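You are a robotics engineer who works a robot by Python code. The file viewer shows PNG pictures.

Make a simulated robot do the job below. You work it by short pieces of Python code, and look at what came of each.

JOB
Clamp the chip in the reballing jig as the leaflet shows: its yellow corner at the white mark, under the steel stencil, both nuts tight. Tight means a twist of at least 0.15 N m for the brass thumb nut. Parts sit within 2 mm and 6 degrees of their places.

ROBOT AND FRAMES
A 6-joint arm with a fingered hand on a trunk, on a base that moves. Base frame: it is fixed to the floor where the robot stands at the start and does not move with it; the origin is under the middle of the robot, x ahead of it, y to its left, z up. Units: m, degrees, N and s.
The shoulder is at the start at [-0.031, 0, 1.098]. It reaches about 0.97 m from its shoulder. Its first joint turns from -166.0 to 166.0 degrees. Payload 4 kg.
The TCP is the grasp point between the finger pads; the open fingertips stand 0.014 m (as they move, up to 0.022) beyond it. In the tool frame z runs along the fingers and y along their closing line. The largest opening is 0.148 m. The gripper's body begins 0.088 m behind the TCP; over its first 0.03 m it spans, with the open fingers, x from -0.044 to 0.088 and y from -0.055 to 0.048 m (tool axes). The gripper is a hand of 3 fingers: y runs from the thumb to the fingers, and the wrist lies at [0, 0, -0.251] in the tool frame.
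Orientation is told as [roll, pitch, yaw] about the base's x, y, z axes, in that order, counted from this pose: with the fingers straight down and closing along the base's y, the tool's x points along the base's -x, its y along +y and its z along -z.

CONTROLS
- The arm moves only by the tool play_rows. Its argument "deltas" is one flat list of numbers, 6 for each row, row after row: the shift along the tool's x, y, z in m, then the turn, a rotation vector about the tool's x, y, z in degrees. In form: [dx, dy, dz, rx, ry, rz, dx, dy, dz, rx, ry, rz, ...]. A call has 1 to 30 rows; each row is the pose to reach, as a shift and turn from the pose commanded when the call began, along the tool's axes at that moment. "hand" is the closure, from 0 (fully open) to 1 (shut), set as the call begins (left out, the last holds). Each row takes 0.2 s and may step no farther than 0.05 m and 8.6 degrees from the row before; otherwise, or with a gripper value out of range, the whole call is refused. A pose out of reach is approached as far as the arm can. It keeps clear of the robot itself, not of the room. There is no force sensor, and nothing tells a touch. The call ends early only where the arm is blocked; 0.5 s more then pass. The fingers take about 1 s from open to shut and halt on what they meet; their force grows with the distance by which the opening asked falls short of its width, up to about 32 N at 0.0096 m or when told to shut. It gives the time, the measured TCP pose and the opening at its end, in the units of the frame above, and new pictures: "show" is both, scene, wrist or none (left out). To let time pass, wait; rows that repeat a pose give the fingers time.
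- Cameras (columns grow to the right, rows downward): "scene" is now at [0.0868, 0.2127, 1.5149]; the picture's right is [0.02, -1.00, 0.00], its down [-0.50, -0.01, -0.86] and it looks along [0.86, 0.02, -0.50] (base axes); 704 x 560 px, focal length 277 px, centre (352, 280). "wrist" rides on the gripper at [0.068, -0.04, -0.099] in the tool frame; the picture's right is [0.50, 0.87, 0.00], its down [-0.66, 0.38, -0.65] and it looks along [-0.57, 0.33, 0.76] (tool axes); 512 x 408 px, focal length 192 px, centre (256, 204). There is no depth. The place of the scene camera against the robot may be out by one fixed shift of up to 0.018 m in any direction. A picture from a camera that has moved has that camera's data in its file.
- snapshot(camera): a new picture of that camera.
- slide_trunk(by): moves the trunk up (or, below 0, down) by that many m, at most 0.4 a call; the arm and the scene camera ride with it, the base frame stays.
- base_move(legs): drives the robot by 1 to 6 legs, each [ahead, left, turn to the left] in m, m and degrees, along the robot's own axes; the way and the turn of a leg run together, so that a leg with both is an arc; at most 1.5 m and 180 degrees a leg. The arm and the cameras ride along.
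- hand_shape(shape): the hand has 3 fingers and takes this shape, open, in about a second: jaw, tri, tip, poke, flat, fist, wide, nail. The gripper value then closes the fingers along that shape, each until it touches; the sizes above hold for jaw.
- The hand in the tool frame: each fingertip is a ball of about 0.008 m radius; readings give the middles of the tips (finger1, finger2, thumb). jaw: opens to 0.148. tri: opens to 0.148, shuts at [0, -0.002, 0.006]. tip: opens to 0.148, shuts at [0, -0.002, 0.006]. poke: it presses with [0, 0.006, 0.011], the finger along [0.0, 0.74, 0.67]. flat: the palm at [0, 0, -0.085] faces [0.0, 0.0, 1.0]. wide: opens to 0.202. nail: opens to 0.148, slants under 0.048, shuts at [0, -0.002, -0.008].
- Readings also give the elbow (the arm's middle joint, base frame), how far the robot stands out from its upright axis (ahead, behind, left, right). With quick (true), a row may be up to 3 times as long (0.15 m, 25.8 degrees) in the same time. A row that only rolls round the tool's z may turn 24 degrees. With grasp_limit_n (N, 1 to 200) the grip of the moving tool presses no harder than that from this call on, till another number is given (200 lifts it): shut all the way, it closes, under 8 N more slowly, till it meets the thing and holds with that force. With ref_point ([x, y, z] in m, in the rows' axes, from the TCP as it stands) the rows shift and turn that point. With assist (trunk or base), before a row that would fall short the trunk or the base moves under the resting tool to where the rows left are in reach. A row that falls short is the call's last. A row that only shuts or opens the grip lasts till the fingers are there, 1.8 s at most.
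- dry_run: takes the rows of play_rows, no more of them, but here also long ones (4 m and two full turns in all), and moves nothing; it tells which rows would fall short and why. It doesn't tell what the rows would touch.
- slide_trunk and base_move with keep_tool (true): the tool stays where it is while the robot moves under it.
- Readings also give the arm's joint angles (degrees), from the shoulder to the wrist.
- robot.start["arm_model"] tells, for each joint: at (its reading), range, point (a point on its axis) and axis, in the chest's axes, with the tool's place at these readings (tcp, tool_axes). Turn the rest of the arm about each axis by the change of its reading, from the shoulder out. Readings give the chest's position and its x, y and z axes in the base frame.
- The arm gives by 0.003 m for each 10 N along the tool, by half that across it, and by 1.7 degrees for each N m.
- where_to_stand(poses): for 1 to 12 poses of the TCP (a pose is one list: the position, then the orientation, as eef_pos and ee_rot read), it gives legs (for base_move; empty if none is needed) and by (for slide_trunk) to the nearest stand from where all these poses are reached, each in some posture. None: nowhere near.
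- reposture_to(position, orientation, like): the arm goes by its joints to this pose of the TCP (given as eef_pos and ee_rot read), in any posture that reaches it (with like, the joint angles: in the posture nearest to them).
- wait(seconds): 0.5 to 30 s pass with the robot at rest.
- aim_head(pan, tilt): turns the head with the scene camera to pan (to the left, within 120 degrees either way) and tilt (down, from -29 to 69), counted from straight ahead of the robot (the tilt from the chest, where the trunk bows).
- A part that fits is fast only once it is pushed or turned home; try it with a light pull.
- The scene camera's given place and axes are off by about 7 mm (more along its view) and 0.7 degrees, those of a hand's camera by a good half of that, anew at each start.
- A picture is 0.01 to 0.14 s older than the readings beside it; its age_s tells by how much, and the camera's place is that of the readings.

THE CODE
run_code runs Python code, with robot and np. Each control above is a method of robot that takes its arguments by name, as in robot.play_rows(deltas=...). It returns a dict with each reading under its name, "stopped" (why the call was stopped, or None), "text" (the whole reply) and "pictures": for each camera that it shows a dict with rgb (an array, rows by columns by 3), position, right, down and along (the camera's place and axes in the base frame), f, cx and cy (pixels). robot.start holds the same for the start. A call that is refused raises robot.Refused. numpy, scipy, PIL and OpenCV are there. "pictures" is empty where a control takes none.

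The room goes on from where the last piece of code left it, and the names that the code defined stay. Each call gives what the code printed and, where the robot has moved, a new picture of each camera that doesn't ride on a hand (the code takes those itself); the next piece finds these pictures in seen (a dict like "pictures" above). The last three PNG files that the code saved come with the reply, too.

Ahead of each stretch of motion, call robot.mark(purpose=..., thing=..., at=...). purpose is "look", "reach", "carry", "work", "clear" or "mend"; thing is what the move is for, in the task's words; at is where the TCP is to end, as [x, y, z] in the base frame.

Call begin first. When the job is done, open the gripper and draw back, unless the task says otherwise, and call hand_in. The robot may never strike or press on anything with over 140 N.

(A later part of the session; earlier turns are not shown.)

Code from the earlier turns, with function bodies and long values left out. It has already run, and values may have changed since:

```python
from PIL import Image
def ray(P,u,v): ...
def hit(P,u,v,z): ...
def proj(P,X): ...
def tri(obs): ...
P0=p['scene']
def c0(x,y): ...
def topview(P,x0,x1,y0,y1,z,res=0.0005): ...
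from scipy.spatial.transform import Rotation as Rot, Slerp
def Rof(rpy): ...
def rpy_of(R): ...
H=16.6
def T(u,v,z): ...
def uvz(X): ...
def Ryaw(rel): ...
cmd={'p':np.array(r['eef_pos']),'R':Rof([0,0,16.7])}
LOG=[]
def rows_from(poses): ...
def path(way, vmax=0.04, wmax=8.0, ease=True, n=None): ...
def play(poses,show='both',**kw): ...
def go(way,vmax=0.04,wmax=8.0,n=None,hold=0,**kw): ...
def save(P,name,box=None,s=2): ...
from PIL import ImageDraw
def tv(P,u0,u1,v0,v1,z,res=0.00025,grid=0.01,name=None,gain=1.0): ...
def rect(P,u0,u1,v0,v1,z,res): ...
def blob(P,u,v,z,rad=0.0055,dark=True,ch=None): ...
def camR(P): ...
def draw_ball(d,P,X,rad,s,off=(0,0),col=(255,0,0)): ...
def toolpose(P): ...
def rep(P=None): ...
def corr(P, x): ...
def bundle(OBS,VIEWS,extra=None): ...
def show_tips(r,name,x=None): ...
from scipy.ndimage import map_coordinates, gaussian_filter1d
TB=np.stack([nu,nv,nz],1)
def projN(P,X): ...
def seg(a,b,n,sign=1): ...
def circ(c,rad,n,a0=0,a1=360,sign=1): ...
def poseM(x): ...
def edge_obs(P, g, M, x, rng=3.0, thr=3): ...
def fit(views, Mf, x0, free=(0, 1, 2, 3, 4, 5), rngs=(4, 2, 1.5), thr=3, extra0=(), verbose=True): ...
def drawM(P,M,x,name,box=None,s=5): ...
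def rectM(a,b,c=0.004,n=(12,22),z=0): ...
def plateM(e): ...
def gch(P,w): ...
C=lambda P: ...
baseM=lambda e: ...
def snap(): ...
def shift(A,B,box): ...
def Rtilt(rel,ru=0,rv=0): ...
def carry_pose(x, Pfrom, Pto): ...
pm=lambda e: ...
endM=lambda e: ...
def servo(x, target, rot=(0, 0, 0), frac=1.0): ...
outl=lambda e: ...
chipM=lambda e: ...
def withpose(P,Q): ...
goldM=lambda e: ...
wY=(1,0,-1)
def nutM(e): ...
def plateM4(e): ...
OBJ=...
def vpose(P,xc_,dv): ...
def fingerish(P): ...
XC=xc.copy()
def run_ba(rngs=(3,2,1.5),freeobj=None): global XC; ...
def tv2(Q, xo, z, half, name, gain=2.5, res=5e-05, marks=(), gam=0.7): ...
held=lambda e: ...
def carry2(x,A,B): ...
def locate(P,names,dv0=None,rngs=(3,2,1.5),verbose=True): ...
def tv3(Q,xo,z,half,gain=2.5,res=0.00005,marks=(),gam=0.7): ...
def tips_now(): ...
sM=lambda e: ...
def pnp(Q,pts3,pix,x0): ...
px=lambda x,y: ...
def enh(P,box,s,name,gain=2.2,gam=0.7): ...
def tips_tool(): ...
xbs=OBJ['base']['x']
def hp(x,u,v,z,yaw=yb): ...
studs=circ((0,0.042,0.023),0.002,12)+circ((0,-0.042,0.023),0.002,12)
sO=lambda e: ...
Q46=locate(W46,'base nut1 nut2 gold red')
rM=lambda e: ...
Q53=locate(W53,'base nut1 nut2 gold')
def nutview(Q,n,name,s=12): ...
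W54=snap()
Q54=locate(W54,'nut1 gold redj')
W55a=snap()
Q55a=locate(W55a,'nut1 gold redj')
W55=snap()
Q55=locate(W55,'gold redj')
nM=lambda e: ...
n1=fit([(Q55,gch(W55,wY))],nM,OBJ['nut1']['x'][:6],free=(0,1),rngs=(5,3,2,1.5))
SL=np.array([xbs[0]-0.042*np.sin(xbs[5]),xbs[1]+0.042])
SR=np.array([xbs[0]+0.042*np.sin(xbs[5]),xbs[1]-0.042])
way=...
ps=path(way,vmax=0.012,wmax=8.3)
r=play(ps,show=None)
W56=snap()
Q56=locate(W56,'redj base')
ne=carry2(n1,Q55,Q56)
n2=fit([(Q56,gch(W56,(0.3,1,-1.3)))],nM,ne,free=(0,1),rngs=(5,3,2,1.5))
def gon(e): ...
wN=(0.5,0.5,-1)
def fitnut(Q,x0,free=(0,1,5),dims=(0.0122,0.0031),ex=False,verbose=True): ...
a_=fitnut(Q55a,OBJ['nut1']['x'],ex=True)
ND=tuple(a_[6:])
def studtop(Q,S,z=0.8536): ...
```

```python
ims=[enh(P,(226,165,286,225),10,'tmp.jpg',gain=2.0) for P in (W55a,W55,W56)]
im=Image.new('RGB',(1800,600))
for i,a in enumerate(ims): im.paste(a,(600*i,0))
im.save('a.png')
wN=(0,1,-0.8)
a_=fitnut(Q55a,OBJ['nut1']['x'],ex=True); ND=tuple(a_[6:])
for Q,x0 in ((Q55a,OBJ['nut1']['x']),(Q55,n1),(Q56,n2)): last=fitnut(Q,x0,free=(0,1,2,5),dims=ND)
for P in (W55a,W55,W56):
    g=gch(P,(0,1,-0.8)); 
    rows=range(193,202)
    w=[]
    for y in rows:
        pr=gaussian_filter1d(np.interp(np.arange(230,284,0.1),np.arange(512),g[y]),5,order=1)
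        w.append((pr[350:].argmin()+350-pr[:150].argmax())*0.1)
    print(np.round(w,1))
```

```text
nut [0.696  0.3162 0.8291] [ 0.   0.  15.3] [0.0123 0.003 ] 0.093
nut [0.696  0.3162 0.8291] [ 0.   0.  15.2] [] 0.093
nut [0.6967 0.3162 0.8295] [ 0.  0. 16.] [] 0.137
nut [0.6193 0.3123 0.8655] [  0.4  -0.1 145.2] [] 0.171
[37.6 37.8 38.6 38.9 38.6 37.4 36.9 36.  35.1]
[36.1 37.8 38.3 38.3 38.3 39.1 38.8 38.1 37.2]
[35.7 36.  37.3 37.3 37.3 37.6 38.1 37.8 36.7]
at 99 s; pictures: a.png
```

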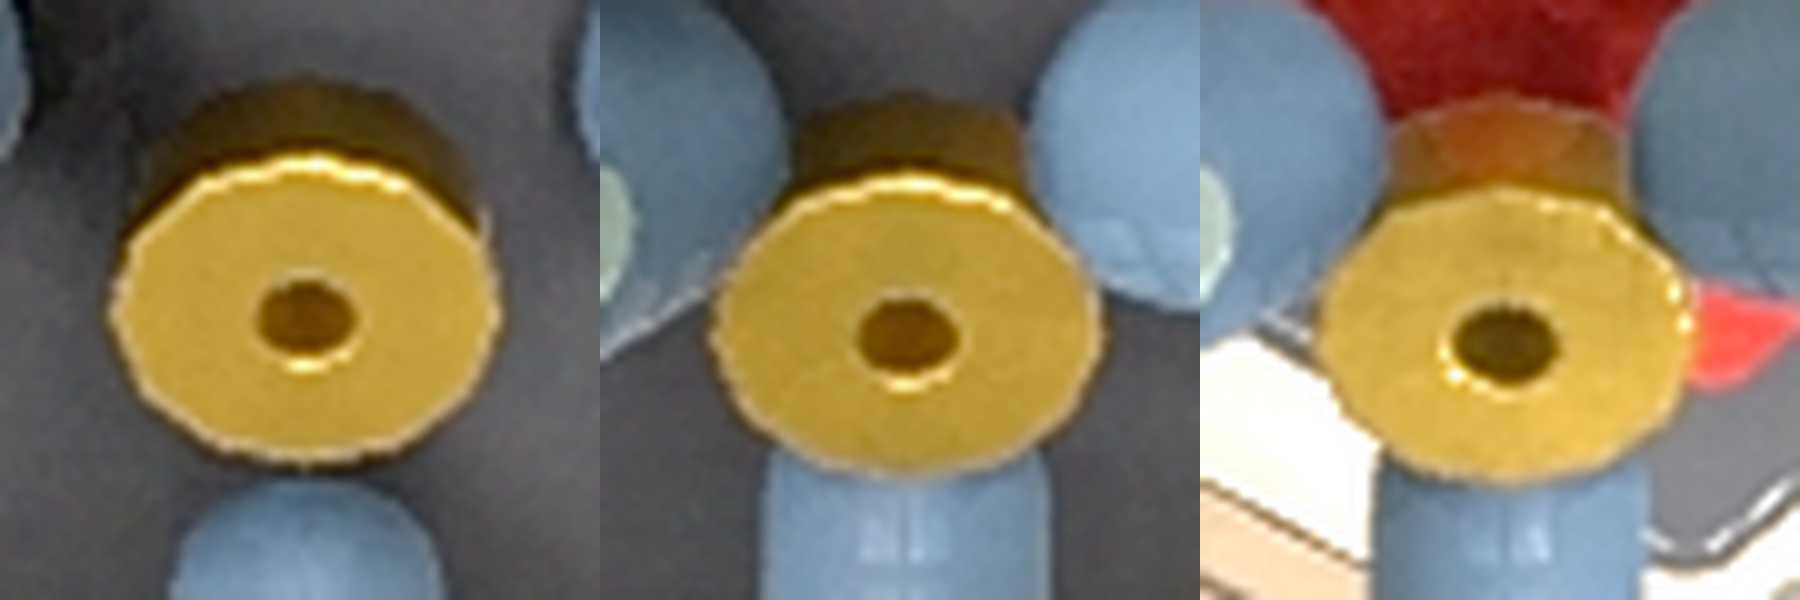

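```python
def axis_xy(P,Q):
    # the hand's roll axis in the map frame, at the TCP
    Q0=corr(P,XC); t0,R0_=toolpose(P); D=camR(Q)@camR(Q0).T
    t=Q['position']+D@(t0-Q0['position']); R=D@R0_
    return uvz(t+R@(0.0009*np.array([0.5,0.866,0])+0.00045*np.array([0.866,-0.5,0])))
print(axis_xy(W56,Q56))
SL=np.array([0.6202,0.3092]); SR=np.array([0.6205,0.2250])
r=go([(cmd['p']+T(-0.0008,-0.0014,-0.0045),cmd['R'])],n=2,show=None)
W57=snap(); rep(W57); Q57=locate(W57,'redj base'); print(axis_xy(W57,Q57),SL)
enh(W57,(206,150,306,240),10,'a.png',gain=2.0)
```

```text
[0.6212 0.3103 0.8545]
# 58 t 99.3 stopped None | uvz [0.6199 0.3088 0.8539] err(mm) [0.3 1.1 2.9] rot [-0.2, -0.3, 114.5] cmd [  0.    0.  114.6] grip 0.0236
   tips [[0.0136, 0.0077, 0.0039], [-0.0169, 0.009, 0.005], [0.0005, -0.0172, 0.0048]] q [-18.2, 31.6, 0.0, 103.6, -4.3, 36.2, -166.4]
   cam-based TCP [0.6207 0.3077 0.8531] err mm [1.18 0.05 2.14] rot err(u,v,z) [ 0.15 -0.26 -0.17]
   located TCP [0.6213 0.31   0.8528] dv [ 0.7  2.3 -0.3] [0.1  0.05 0.06] n 133 med 0.17
[0.6209 0.3091 0.8528] [0.6202 0.3092]
at 99 s; pictures: scene, a.png
```

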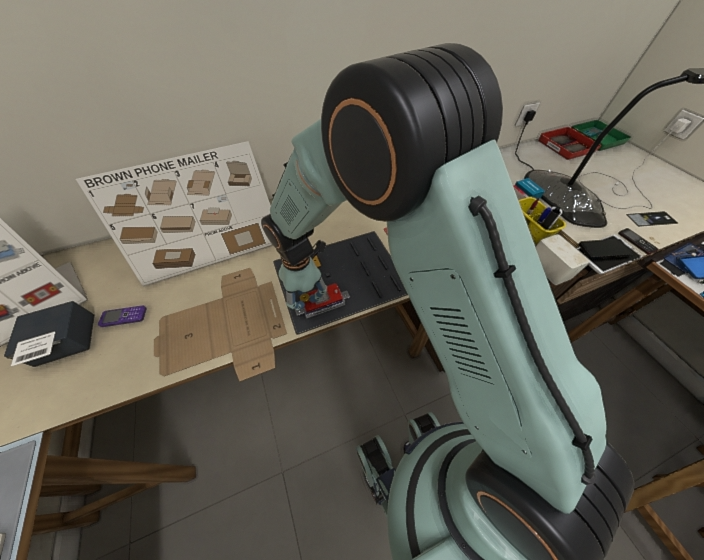

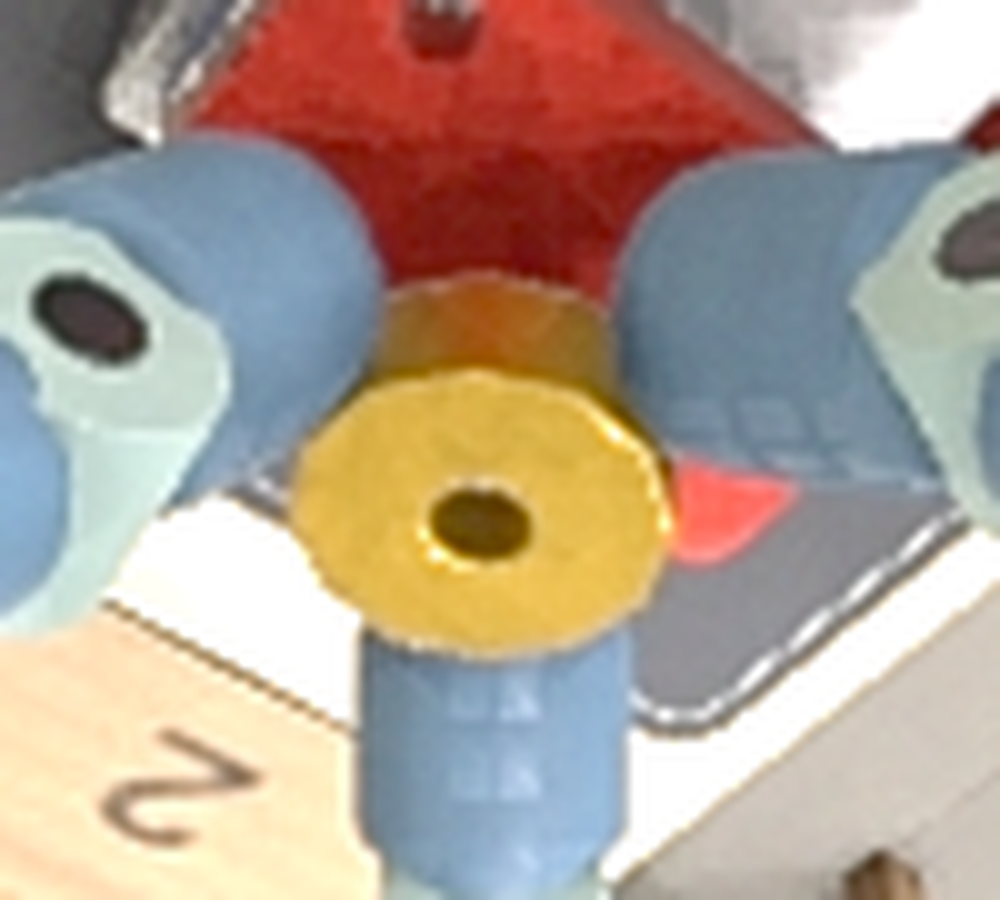

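```python
c=proj(Q57,T(0.6961,0.3161,0.816)); print(c)
im=enh(W57,(0,0,512,408),3,'a.png',gain=2.2); d=ImageDraw.Draw(im); d.ellipse([c[0]*3-40,c[1]*3-40,c[0]*3+40,c[1]*3+40],outline=(255,0,0)); im.save('a.png')
S=robot.snapshot(camera='scene')['pictures']['scene']
c=proj(S,T(0.63,0.29,0.84)); enh(S,(int(c[0])-40,int(c[1])-40,int(c[0])+45,int(c[1])+30),12,'b.png',gain=1.6)
enh(P0,(245,385,295,420),20,'c.png',gain=1.8)
```

```text
[166.8948 107.2062]
at 99 s; pictures: a.png, b.png, c.png
```

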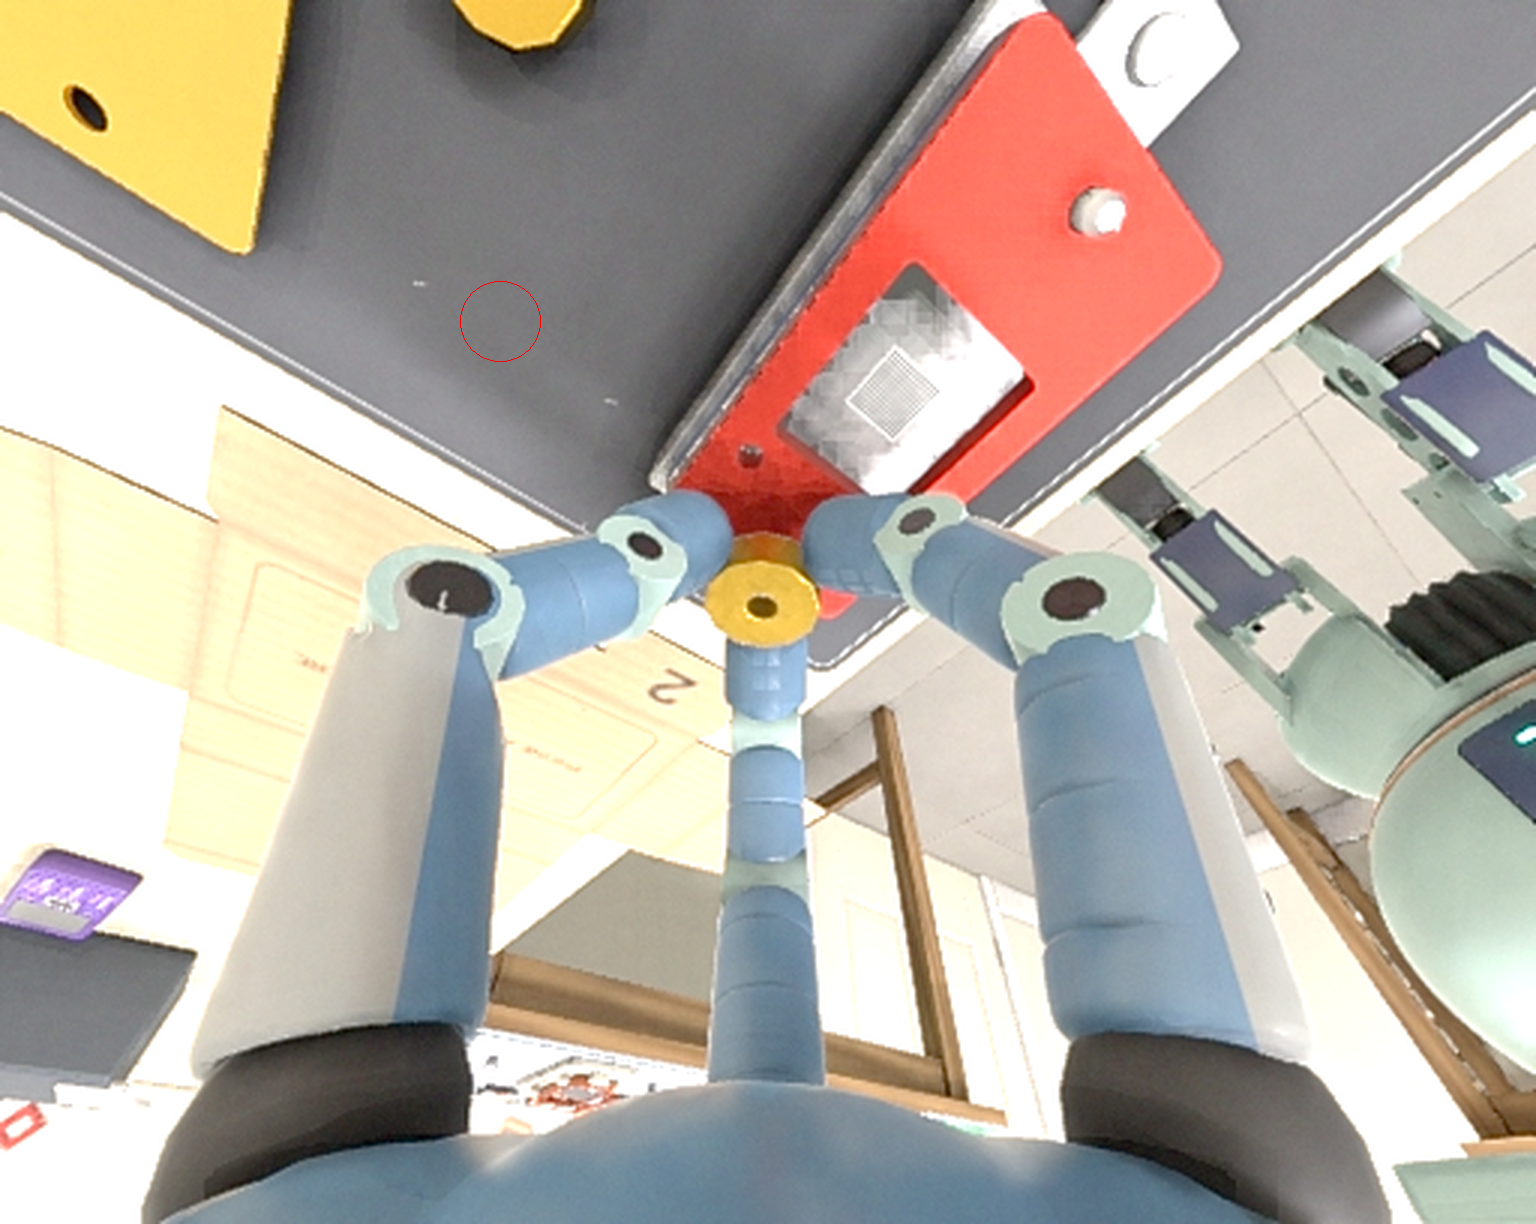

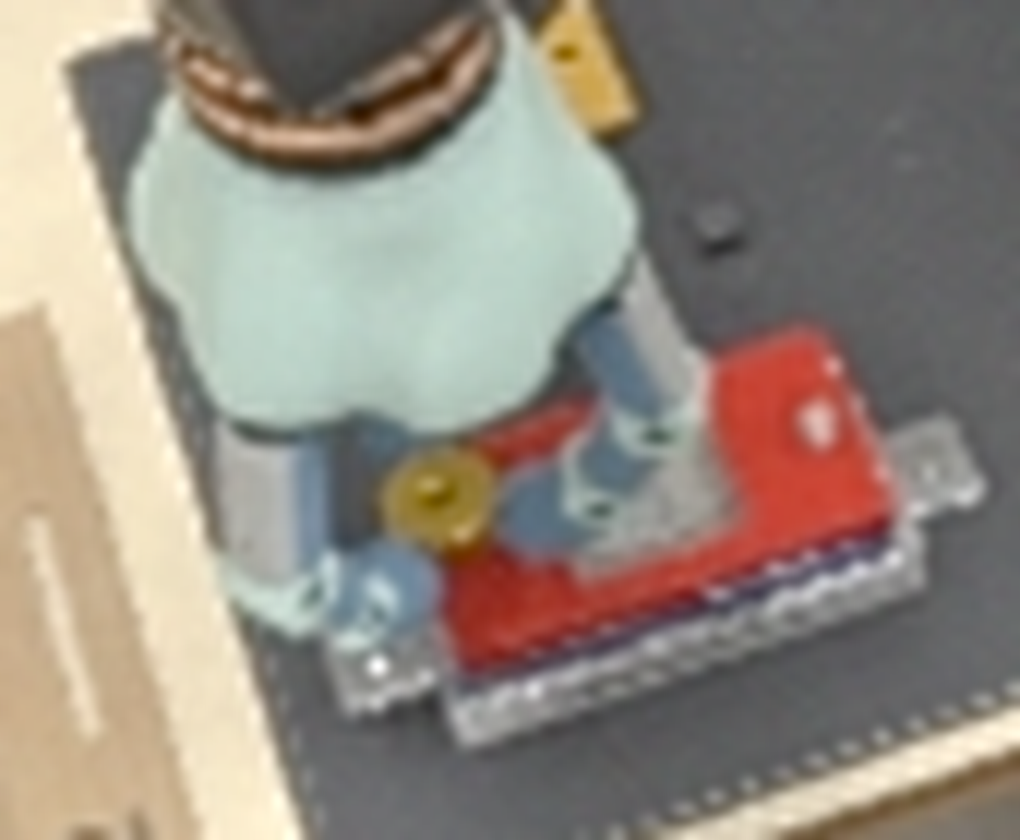

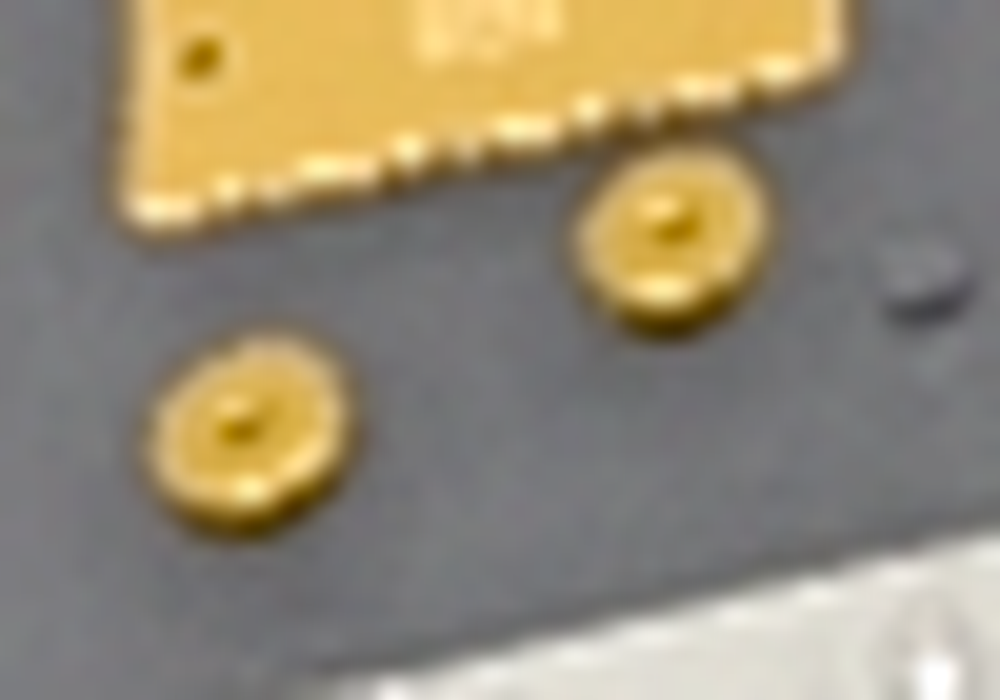

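```python
robot.mark(purpose="mend", thing="first brass thumb nut (centre it on the stud)", at=list(map(float,T(SL[0],SL[1],0.851))))
r=go([(cmd['p']+T(0,0,0.0065),cmd['R'])],n=2,show=None)
W58=snap(); rep(W58); Q58=locate(W58,'redj base'); print(axis_xy(W58,Q58),SL)
ims=[enh(P,(226,165,286,225),10,'tmp.jpg',gain=2.0) for P in (W56,W57,W58)]
im=Image.new('RGB',(1800,600))
for i,a in enumerate(ims): im.paste(a,(600*i,0))
im.save('a.png')
```

```text
# 59 t 100.0 stopped None | uvz [0.6187 0.3069 0.8539] err(mm) [-0.8 -0.7 -3.6] rot [0.0, -0.1, 114.5] cmd [  0.    0.  114.6] grip 0.0224
   tips [[0.0161, 0.0086, 0.0061], [-0.0168, 0.0095, 0.0044], [0.0005, -0.0172, 0.0048]] q [-18.2, 31.5, 0.0, 103.8, -4.4, 36.3, -166.2]
   cam-based TCP [0.6186 0.3085 0.8534] err mm [-0.86  0.81 -4.06] rot err(u,v,z) [ 0.07 -0.04 -0.23]
   located TCP [0.6203 0.3093 0.8522] dv [ 1.7  0.9 -1.2] [ 0.04  0.06 -0.01] n 128 med 0.19
[0.6199 0.3084 0.8522] [0.6202 0.3092]
at 100 s; pictures: scene, a.png
```

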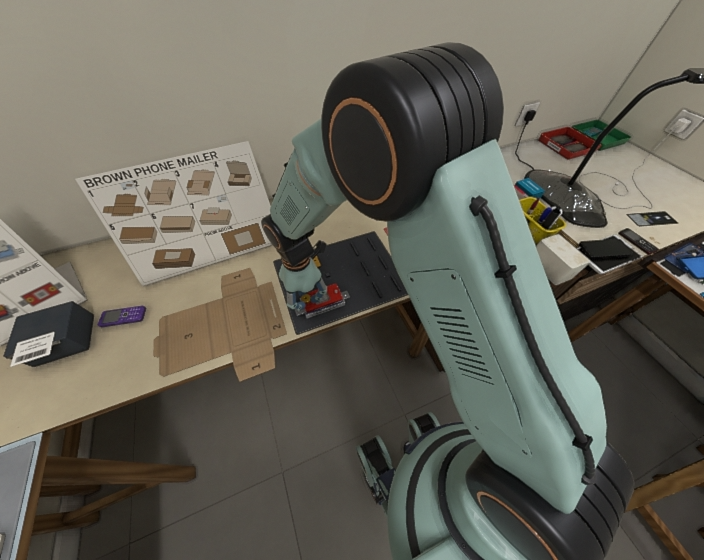

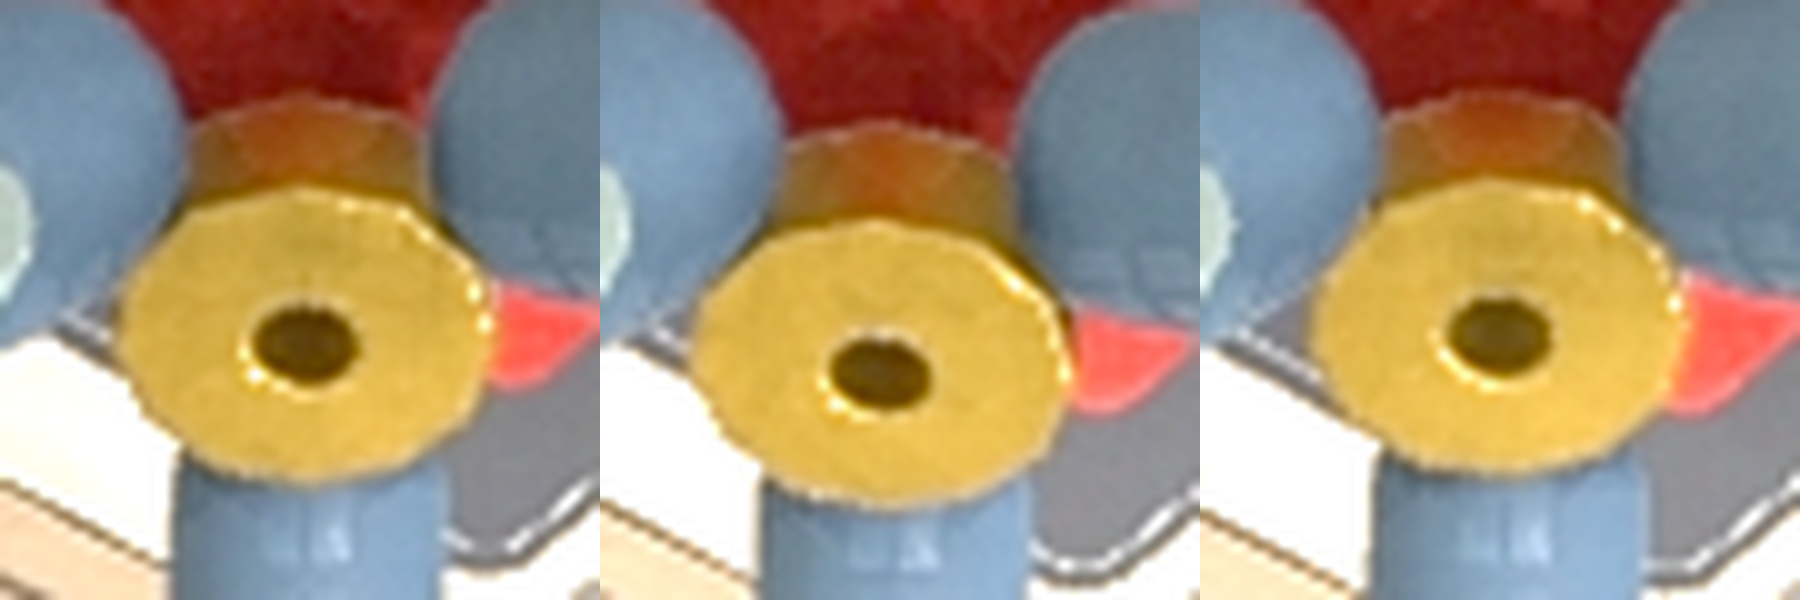

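```python
def nut_on(Q,S,x0z,verbose=True):
    x=fitnut(Q,np.array([S[0],S[1],x0z,0,0,0]),free=(0,1,5),dims=ND,verbose=False)
    X=TB@x[:3]; d=X-Q['position']; d/=np.linalg.norm(d); A=T(S[0],S[1],0)
    s=((A-Q['position'])[:2]@d[:2])/(d[:2]@d[:2]); Y=Q['position']+s*d
    lat=np.cross(np.append(d[:2]/np.linalg.norm(d[:2]),0),np.append((Y-A)[:2],0))[2]
    if verbose: print('   nut top z if on axis %.4f, sideways miss %.1f mm, facet angle %.1f'%(Y[2],lat*1000,np.degrees(x[5])%30))
    return Y[2],x
for Q in (Q56,Q57,Q58): nut_on(Q,SL,0.868)
r=robot.wait(seconds=0.5); print(r['eef_pos'],r['joint angles'],r['fingertips'])
W59=snap(); rep(W59); Q59=locate(W59,'redj base'); nut_on(Q59,SL,0.866)
```

```text
nut top z if on axis 0.8693, sideways miss -1.2 mm, facet angle 0.9
   nut top z if on axis 0.8697, sideways miss -1.8 mm, facet angle 23.8
   nut top z if on axis 0.8652, sideways miss 0.5 mm, facet angle 5.4
[0.5044, 0.4729, 0.8559] [-18.2, 31.2, 0.0, 103.8, -4.4, 36.5, -166.1] [[0.0161, 0.0086, 0.0061], [-0.0154, 0.01, 0.0045], [0.0005, -0.0172, 0.0048]]
   cam-based TCP [0.6185 0.3085 0.8556] err mm [-1.02  0.89 -1.9 ] rot err(u,v,z) [ 0.22 -0.05 -0.22]
   located TCP [0.62   0.309  0.8549] dv [ 1.6  0.5 -0.7] [-0.05  0.07 -0.03] n 129 med 0.18
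   nut top z if on axis 0.8686, sideways miss 1.5 mm, facet angle 29.6
at 100 s; pictures: scene
```

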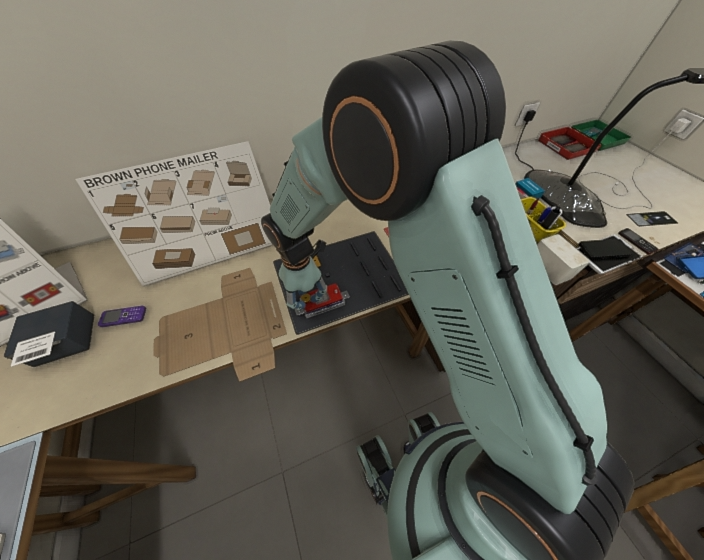

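```python
r=go([(cmd['p']+T(0.0010,0.0010,0.0008),cmd['R'])],n=1,hold=1,show=None)
W60=snap(); rep(W60); Q60=locate(W60,'redj base'); print(axis_xy(W60,Q60),SL); nut_on(Q60,SL,0.869)
ims=[enh(P,(226,165,286,225),10,'tmp.jpg',gain=2.0) for P in (W55,W59,W60)]
im=Image.new('RGB',(1800,600))
for i,a in enumerate(ims): im.paste(a,(600*i,0))
im.save('a.png')
```

```text
# 60 t 101.0 stopped None | uvz [0.621  0.3075 0.8578] err(mm) [ 0.5 -1.2 -0.5] rot [-0.1, -0.2, 114.5] cmd [  0.    0.  114.6] grip 0.0229
   tips [[0.0144, 0.0093, 0.0056], [-0.0166, 0.0087, 0.0046], [0.0005, -0.0172, 0.0048]] q [-18.2, 31.2, 0.0, 103.5, -4.4, 36.8, -166.2]
   cam-based TCP [0.6203 0.3074 0.856 ] err mm [-0.23 -1.22 -2.3 ] rot err(u,v,z) [ 0.06 -0.08 -0.22]
   located TCP [0.621  0.3097 0.8558] dv [ 0.8  2.2 -0.2] [-0.01  0.1   0.02] n 90 med 0.15
[0.6206 0.3088 0.8558] [0.6202 0.3092]
   nut top z if on axis 0.8695, sideways miss 0.2 mm, facet angle 21.4
at 101 s; pictures: scene, a.png
```

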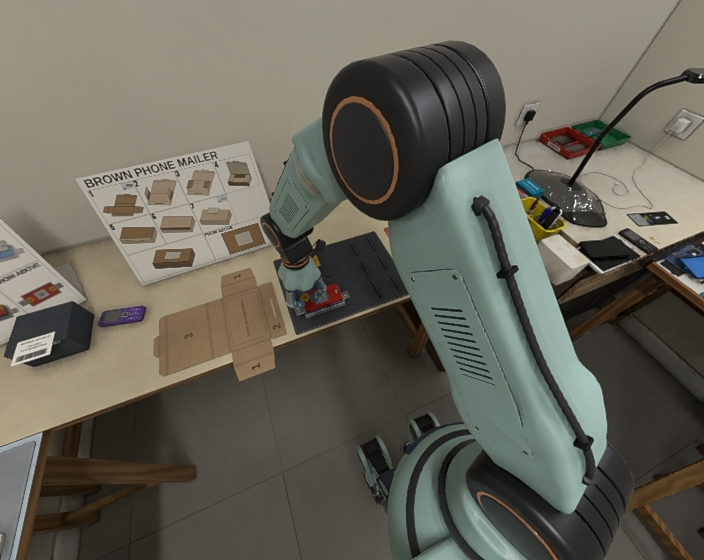

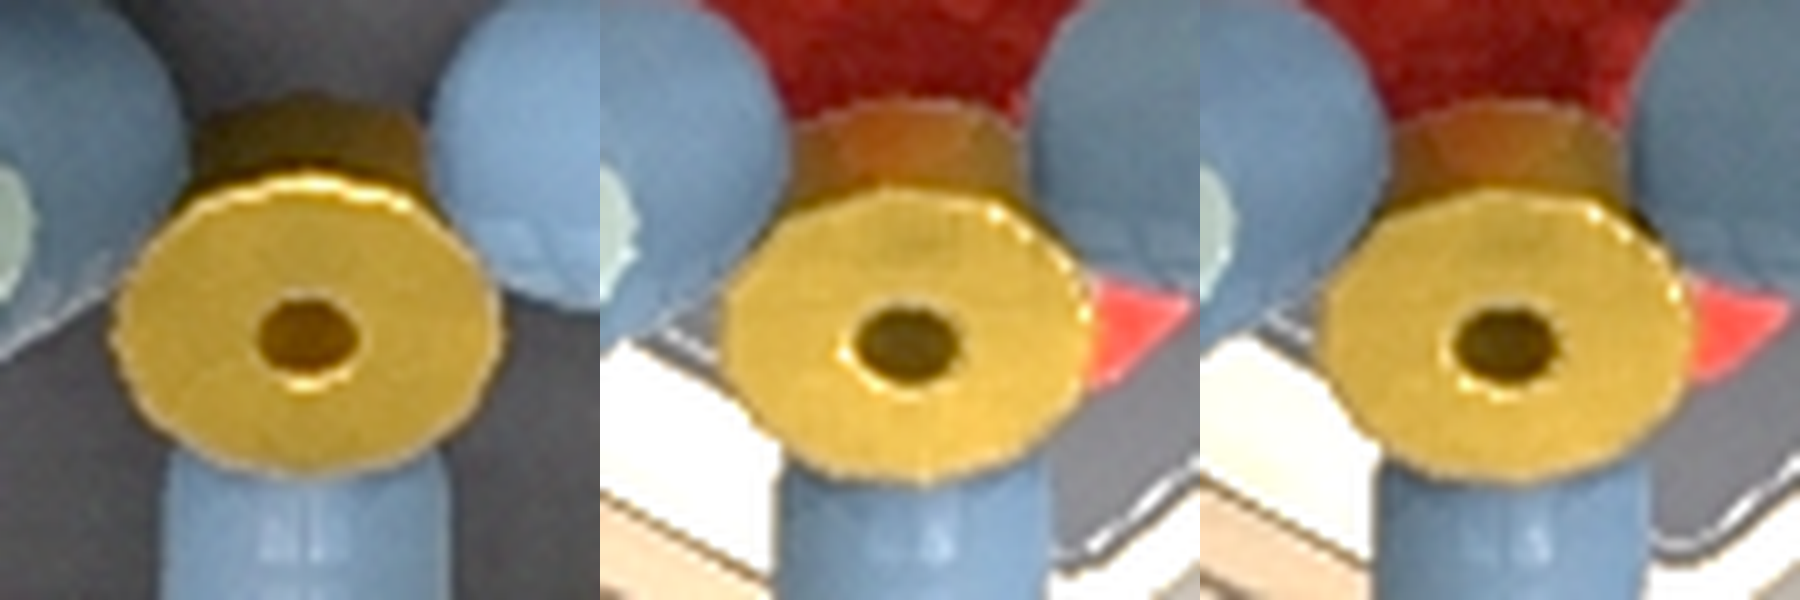

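```python
robot.mark(purpose="carry", thing="first brass thumb nut", at=list(map(float,T(SL[0],SL[1],0.852))))
r=go([(cmd['p']+T(-0.0002,0.0001,-0.005),cmd['R'])],n=3,show=None)
W61=snap(); rep(W61); Q61=locate(W61,'redj base'); print(axis_xy(W61,Q61),SL); nut_on(Q61,SL,0.865)
enh(W61,(206,150,306,240),8,'a.png',gain=2.0)
```

```text
# 61 t 101.8 stopped None | uvz [0.6205 0.3087 0.8543] err(mm) [ 0.2 -0.1  1. ] rot [-0.1, -0.1, 114.5] cmd [  0.    0.  114.6] grip 0.0228
   tips [[0.0144, 0.0093, 0.0056], [-0.0166, 0.0087, 0.0046], [0.0005, -0.0172, 0.0048]] q [-18.3, 31.7, 0.0, 103.4, -4.4, 36.6, -166.0]
   cam-based TCP [0.6202 0.3091 0.8542] err mm [-0.09  0.36  0.95] rot err(u,v,z) [ 0.12 -0.1  -0.29]
   located TCP [0.6216 0.3103 0.8536] dv [ 1.4  1.1 -0.7] [ 0.01  0.07 -0.03] n 134 med 0.18
[0.6211 0.3093 0.8536] [0.6202 0.3092]
   nut top z if on axis 0.8681, sideways miss -0.8 mm, facet angle 27.9
at 102 s; pictures: scene, a.png
```

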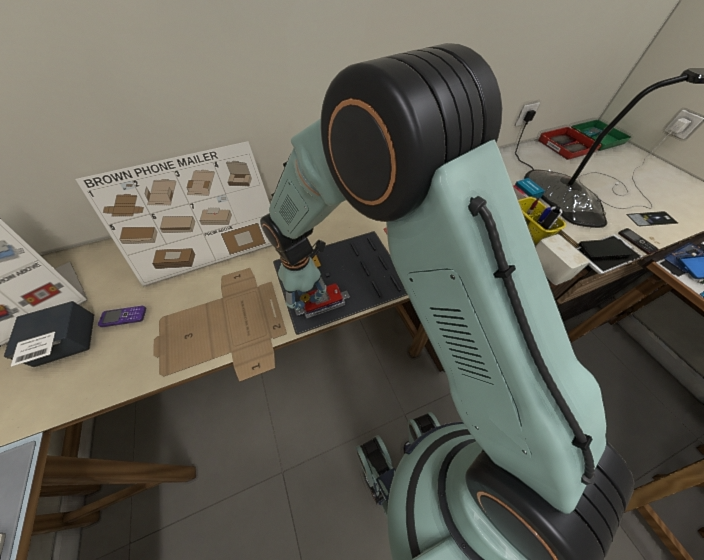

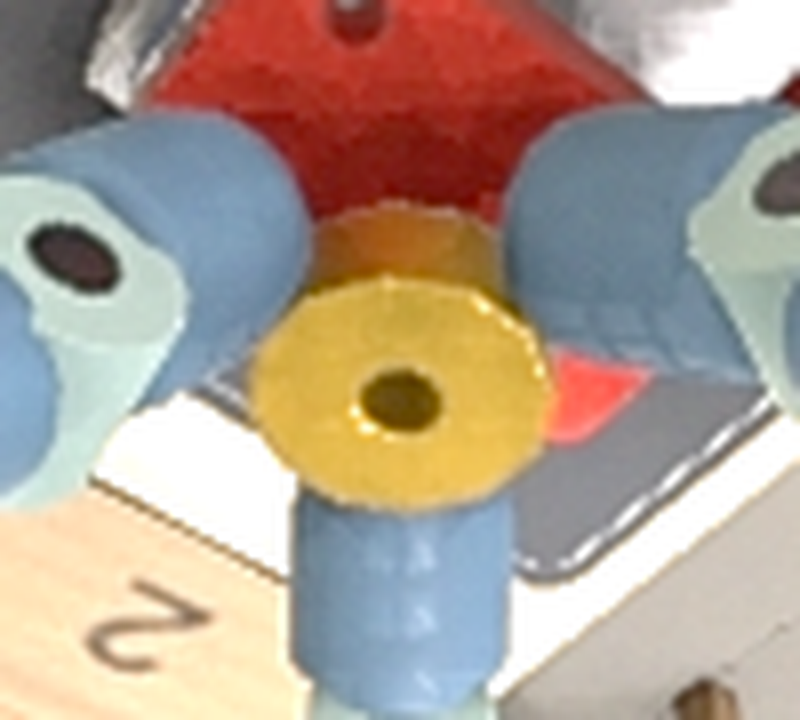

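```python
def yaw_now(): return rpy_of(cmd['R'])[2]-H
def roll(total,step=22.0,shift=None,pre=0,**kw):
    # roll about the tool's z (positive = clockwise from above); an optional small shift goes with the first, slow row
    rows=[]; sg=np.sign(total); a=0.0
    d=np.zeros(3) if shift is None else cmd['R'].T@np.array(shift)
    rows+=[list(d*0)+[0,0,0]]*pre
    rem=abs(total)-16; n=int(np.ceil(rem/step)); st=[8.0]+[rem/n]*n+[8.0]
    for s_ in st:
        a+=sg*s_; rows.append(list(d)+[0,0,a])
    r=robot.play_rows(deltas=[float(x) for row in rows for x in row],**kw)
    cmd['p']=cmd['p']+cmd['R']@d; cmd['R']=cmd['R']@Rot.from_rotvec([0,0,total],degrees=True).as_matrix()
    LOG.append(r)
    print('#',len(LOG)-1,'t',r['t'],'stopped',r['stopped'],'| uvz',uvz(r['eef_pos']),'err(mm)',np.round(1000*(uvz(r['eef_pos'])-uvz(cmd['p'])),1),'rot',r['ee_rot'],'cmd',np.round(rpy_of(cmd['R']),1),'grip',r['grip_width'])
    print('   tips',r['fingertips'],'q',r['joint angles'])
    return r
robot.mark(purpose="work", thing="first brass thumb nut (screw on)", at=list(map(float,T(SL[0],SL[1],0.850))))
r=roll(188,shift=T(-0.0005,0,-0.0005))
W62=snap(); rep(W62); Q62=locate(W62,'redj base gold nut2'); print(axis_xy(W62,Q62),SL); nut_on(Q62,SL,0.867)
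enh(W62,(156,100,356,290),5,'a.png',gain=1.8)
```

```text
# 62 t 104.1 stopped None | uvz [0.62   0.3084 0.853 ] err(mm) [ 0.2 -0.3  0.2] rot [0.0, -0.2, -73.2] cmd [  0.    0.  -73.4] grip 0.0234
   tips [[0.0165, 0.0076, 0.0049], [-0.0166, 0.0087, 0.0046], [0.0005, -0.0172, 0.0048]] q [-18.4, 31.9, 0.0, 103.4, -4.9, 36.4, 22.1]
   cam-based TCP [0.6195 0.309  0.8524] err mm [-0.29  0.22 -0.39] rot err(u,v,z) [-0.07 -0.03  0.15]
   located TCP [0.6198 0.3084 0.8505] dv [ 0.3 -0.6 -1.9] [0.07 0.03 0.2 ] n 176 med 0.22
[0.6203 0.3092 0.8505] [0.6202 0.3092]
   nut top z if on axis 0.8649, sideways miss -0.1 mm, facet angle 13.2
at 104 s; pictures: scene, a.png
```

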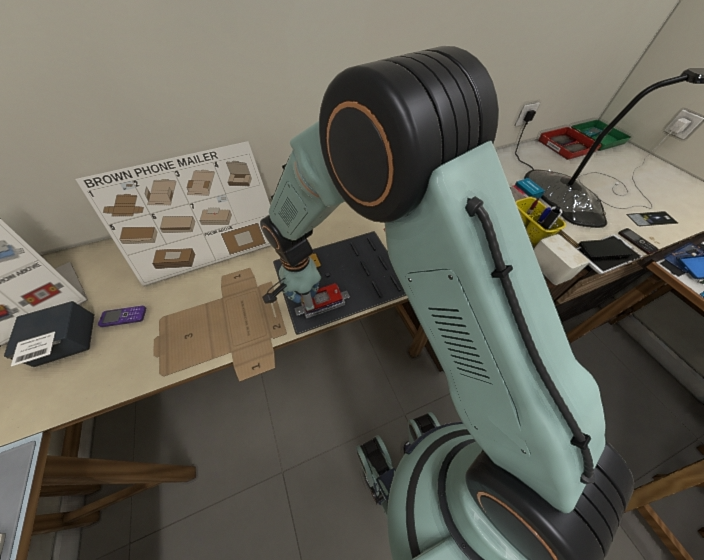

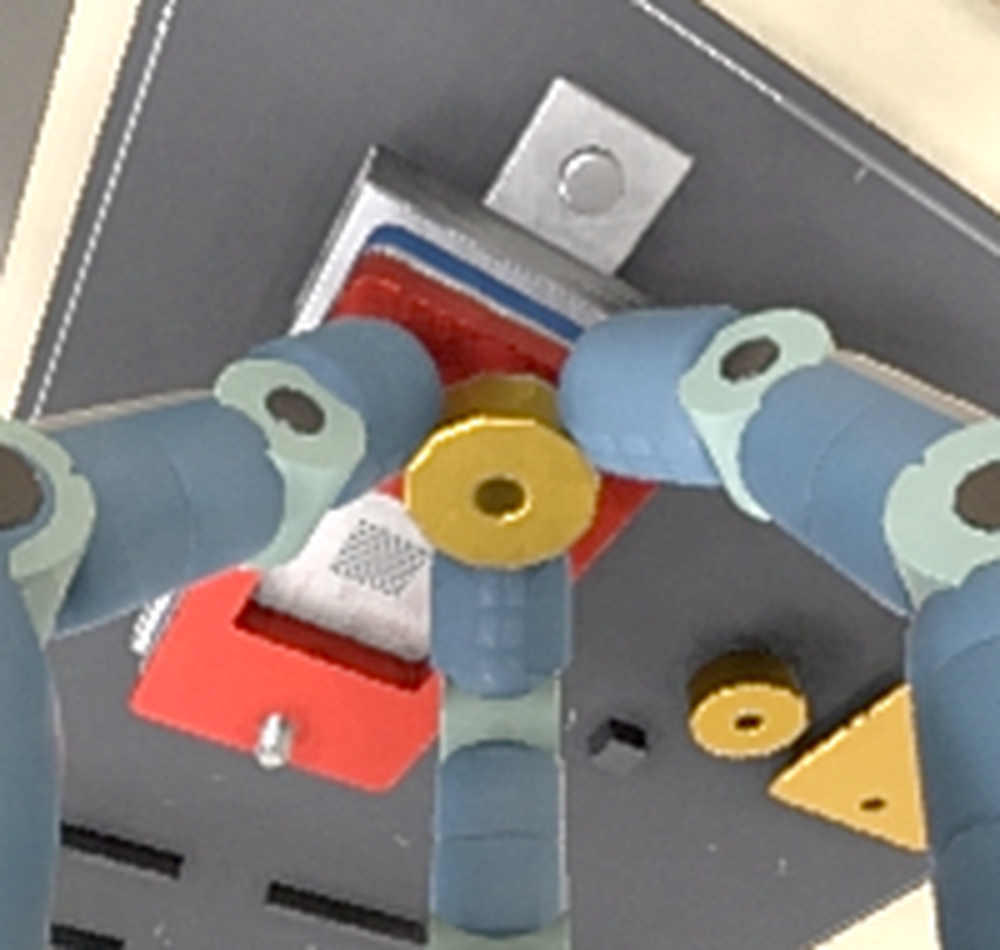

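```python
import inspect
print(cmd)
W=snap()
save(W,'/tmp/w.png') if False else None
from PIL import Image
Image.fromarray(W['rgb']).resize((1024,816),Image.LANCZOS).save('/tmp/w.png')
```

```text
{'p': array([0.5058, 0.473 , 0.8528]), 'R': array([[-0.2857,  0.9583,  0.    ],
       [ 0.9583,  0.2857,  0.    ],
       [ 0.    ,  0.    , -1.    ]])}
at 104 s; pictures: w.png
```

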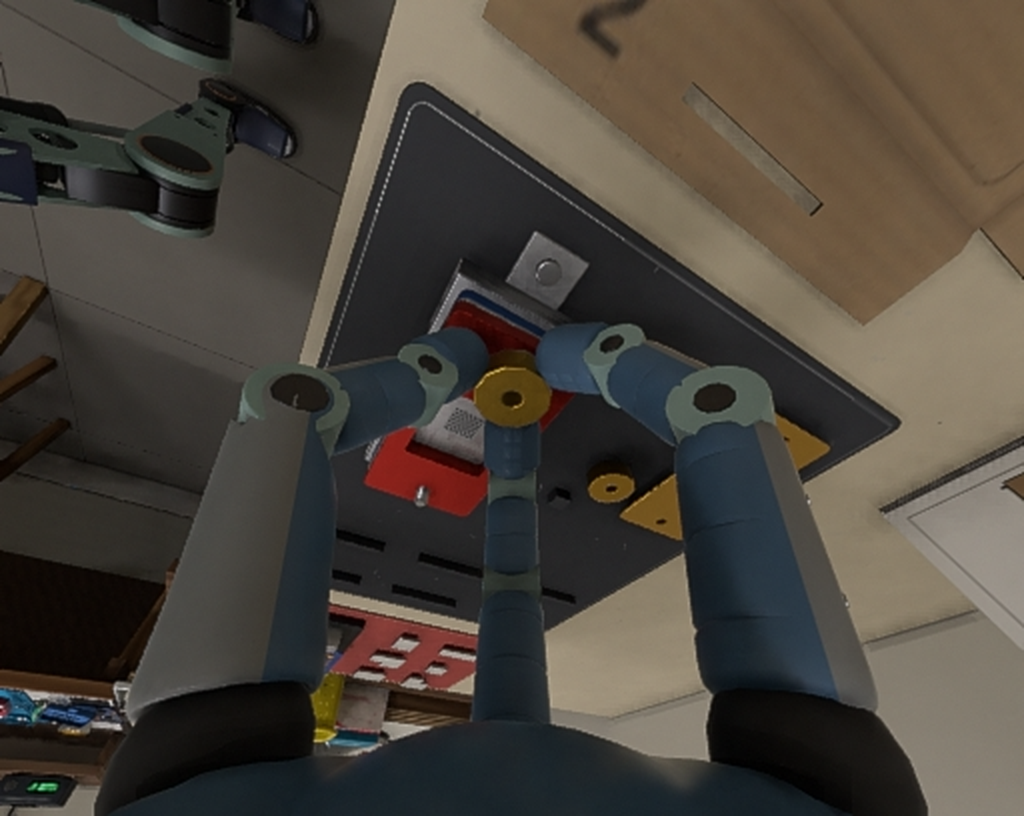

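```python
Q=locate(W,'redj base gold nut2')
print(axis_xy(W,Q)); rep(W)
print(nut_on(Q,SL,0.865))
print(ND)
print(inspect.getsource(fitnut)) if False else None
enh(W,(216,150,296,240),10,'/tmp/e.png')
r=LOG[-1]; print({k:v for k,v in r.items() if k not in('pictures','text')})
```

```text
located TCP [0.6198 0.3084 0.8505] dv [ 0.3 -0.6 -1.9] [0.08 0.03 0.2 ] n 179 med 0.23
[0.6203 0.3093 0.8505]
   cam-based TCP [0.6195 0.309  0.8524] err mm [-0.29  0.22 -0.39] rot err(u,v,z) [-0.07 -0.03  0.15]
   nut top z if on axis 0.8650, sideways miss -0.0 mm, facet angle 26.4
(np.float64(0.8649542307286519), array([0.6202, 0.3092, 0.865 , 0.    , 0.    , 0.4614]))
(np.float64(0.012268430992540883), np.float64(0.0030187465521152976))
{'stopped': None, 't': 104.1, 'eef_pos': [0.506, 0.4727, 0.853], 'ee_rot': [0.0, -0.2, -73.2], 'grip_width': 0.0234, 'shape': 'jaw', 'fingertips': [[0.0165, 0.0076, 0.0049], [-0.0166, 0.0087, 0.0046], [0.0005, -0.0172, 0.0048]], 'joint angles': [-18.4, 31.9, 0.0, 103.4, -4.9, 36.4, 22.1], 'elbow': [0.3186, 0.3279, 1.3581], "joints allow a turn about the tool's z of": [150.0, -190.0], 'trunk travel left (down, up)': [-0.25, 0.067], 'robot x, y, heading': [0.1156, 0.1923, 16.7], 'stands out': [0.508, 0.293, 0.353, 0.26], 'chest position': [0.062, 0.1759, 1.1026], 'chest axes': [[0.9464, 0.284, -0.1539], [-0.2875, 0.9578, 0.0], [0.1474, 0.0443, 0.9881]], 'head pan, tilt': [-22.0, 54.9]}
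at 104 s; pictures: e.png
```

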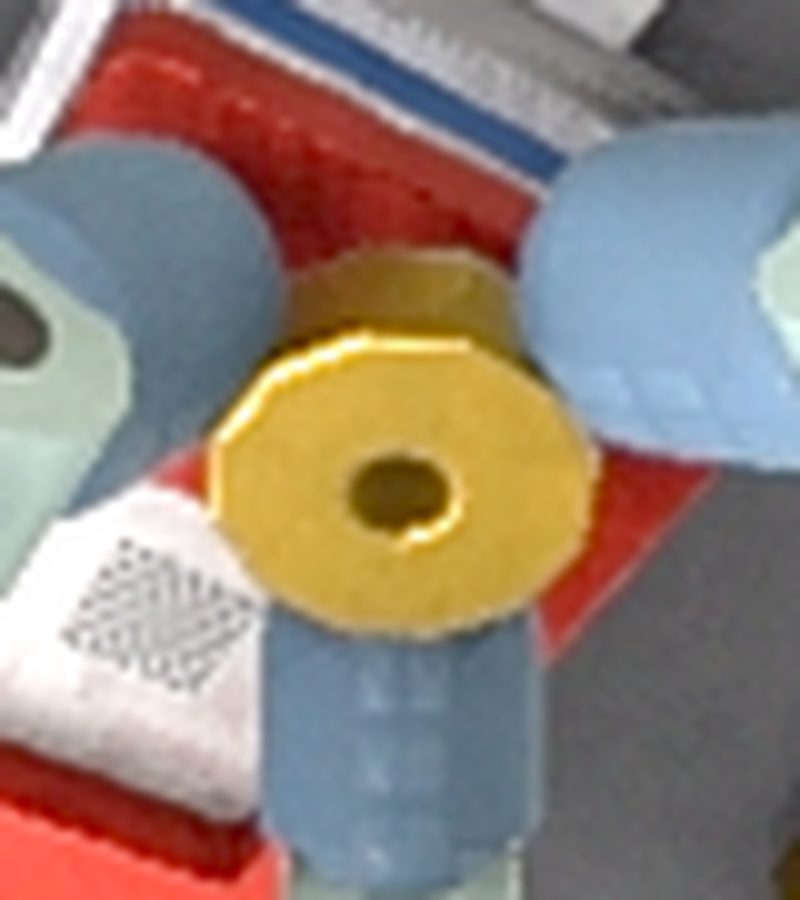

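```python
W0=W
robot.mark(purpose='work',thing='first nut',at=[float(x) for x in cmd['p']+np.array([0,0,-0.0008])])
r=roll(144,shift=[0,0,-0.0008])
W=snap(); rep(W)
Q=locate(W,'redj base gold nut2'); print(axis_xy(W,Q)); nut_on(Q,SL,0.865)
enh(W,(216,150,296,240),10,'/tmp/e.png'); save(W,'/tmp/w.png')
```

```text
# 63 t 106.0 stopped None | uvz [0.6203 0.3085 0.8528] err(mm) [ 0.5 -0.3  0.8] rot [-0.1, 0.1, 142.7] cmd [  0.    0.  142.6] grip 0.0226
   tips [[0.016, 0.009, 0.005], [-0.0166, 0.0087, 0.0046], [0.0001, -0.017, 0.0048]] q [-18.4, 31.9, 0.0, 103.6, -4.9, 36.1, 166.0]
   cam-based TCP [0.6189 0.308  0.8513] err mm [-0.95 -0.79 -0.67] rot err(u,v,z) [-0.07 -0.18  0.15]
   located TCP [0.6204 0.31   0.8503] dv [ 1.5  2.1 -1. ] [0.   0.04 0.12] n 116 med 0.19
[0.6204 0.309  0.8503]
   nut top z if on axis 0.8646, sideways miss 0.4 mm, facet angle 12.2
at 106 s; pictures: scene, e.png, w.png
```

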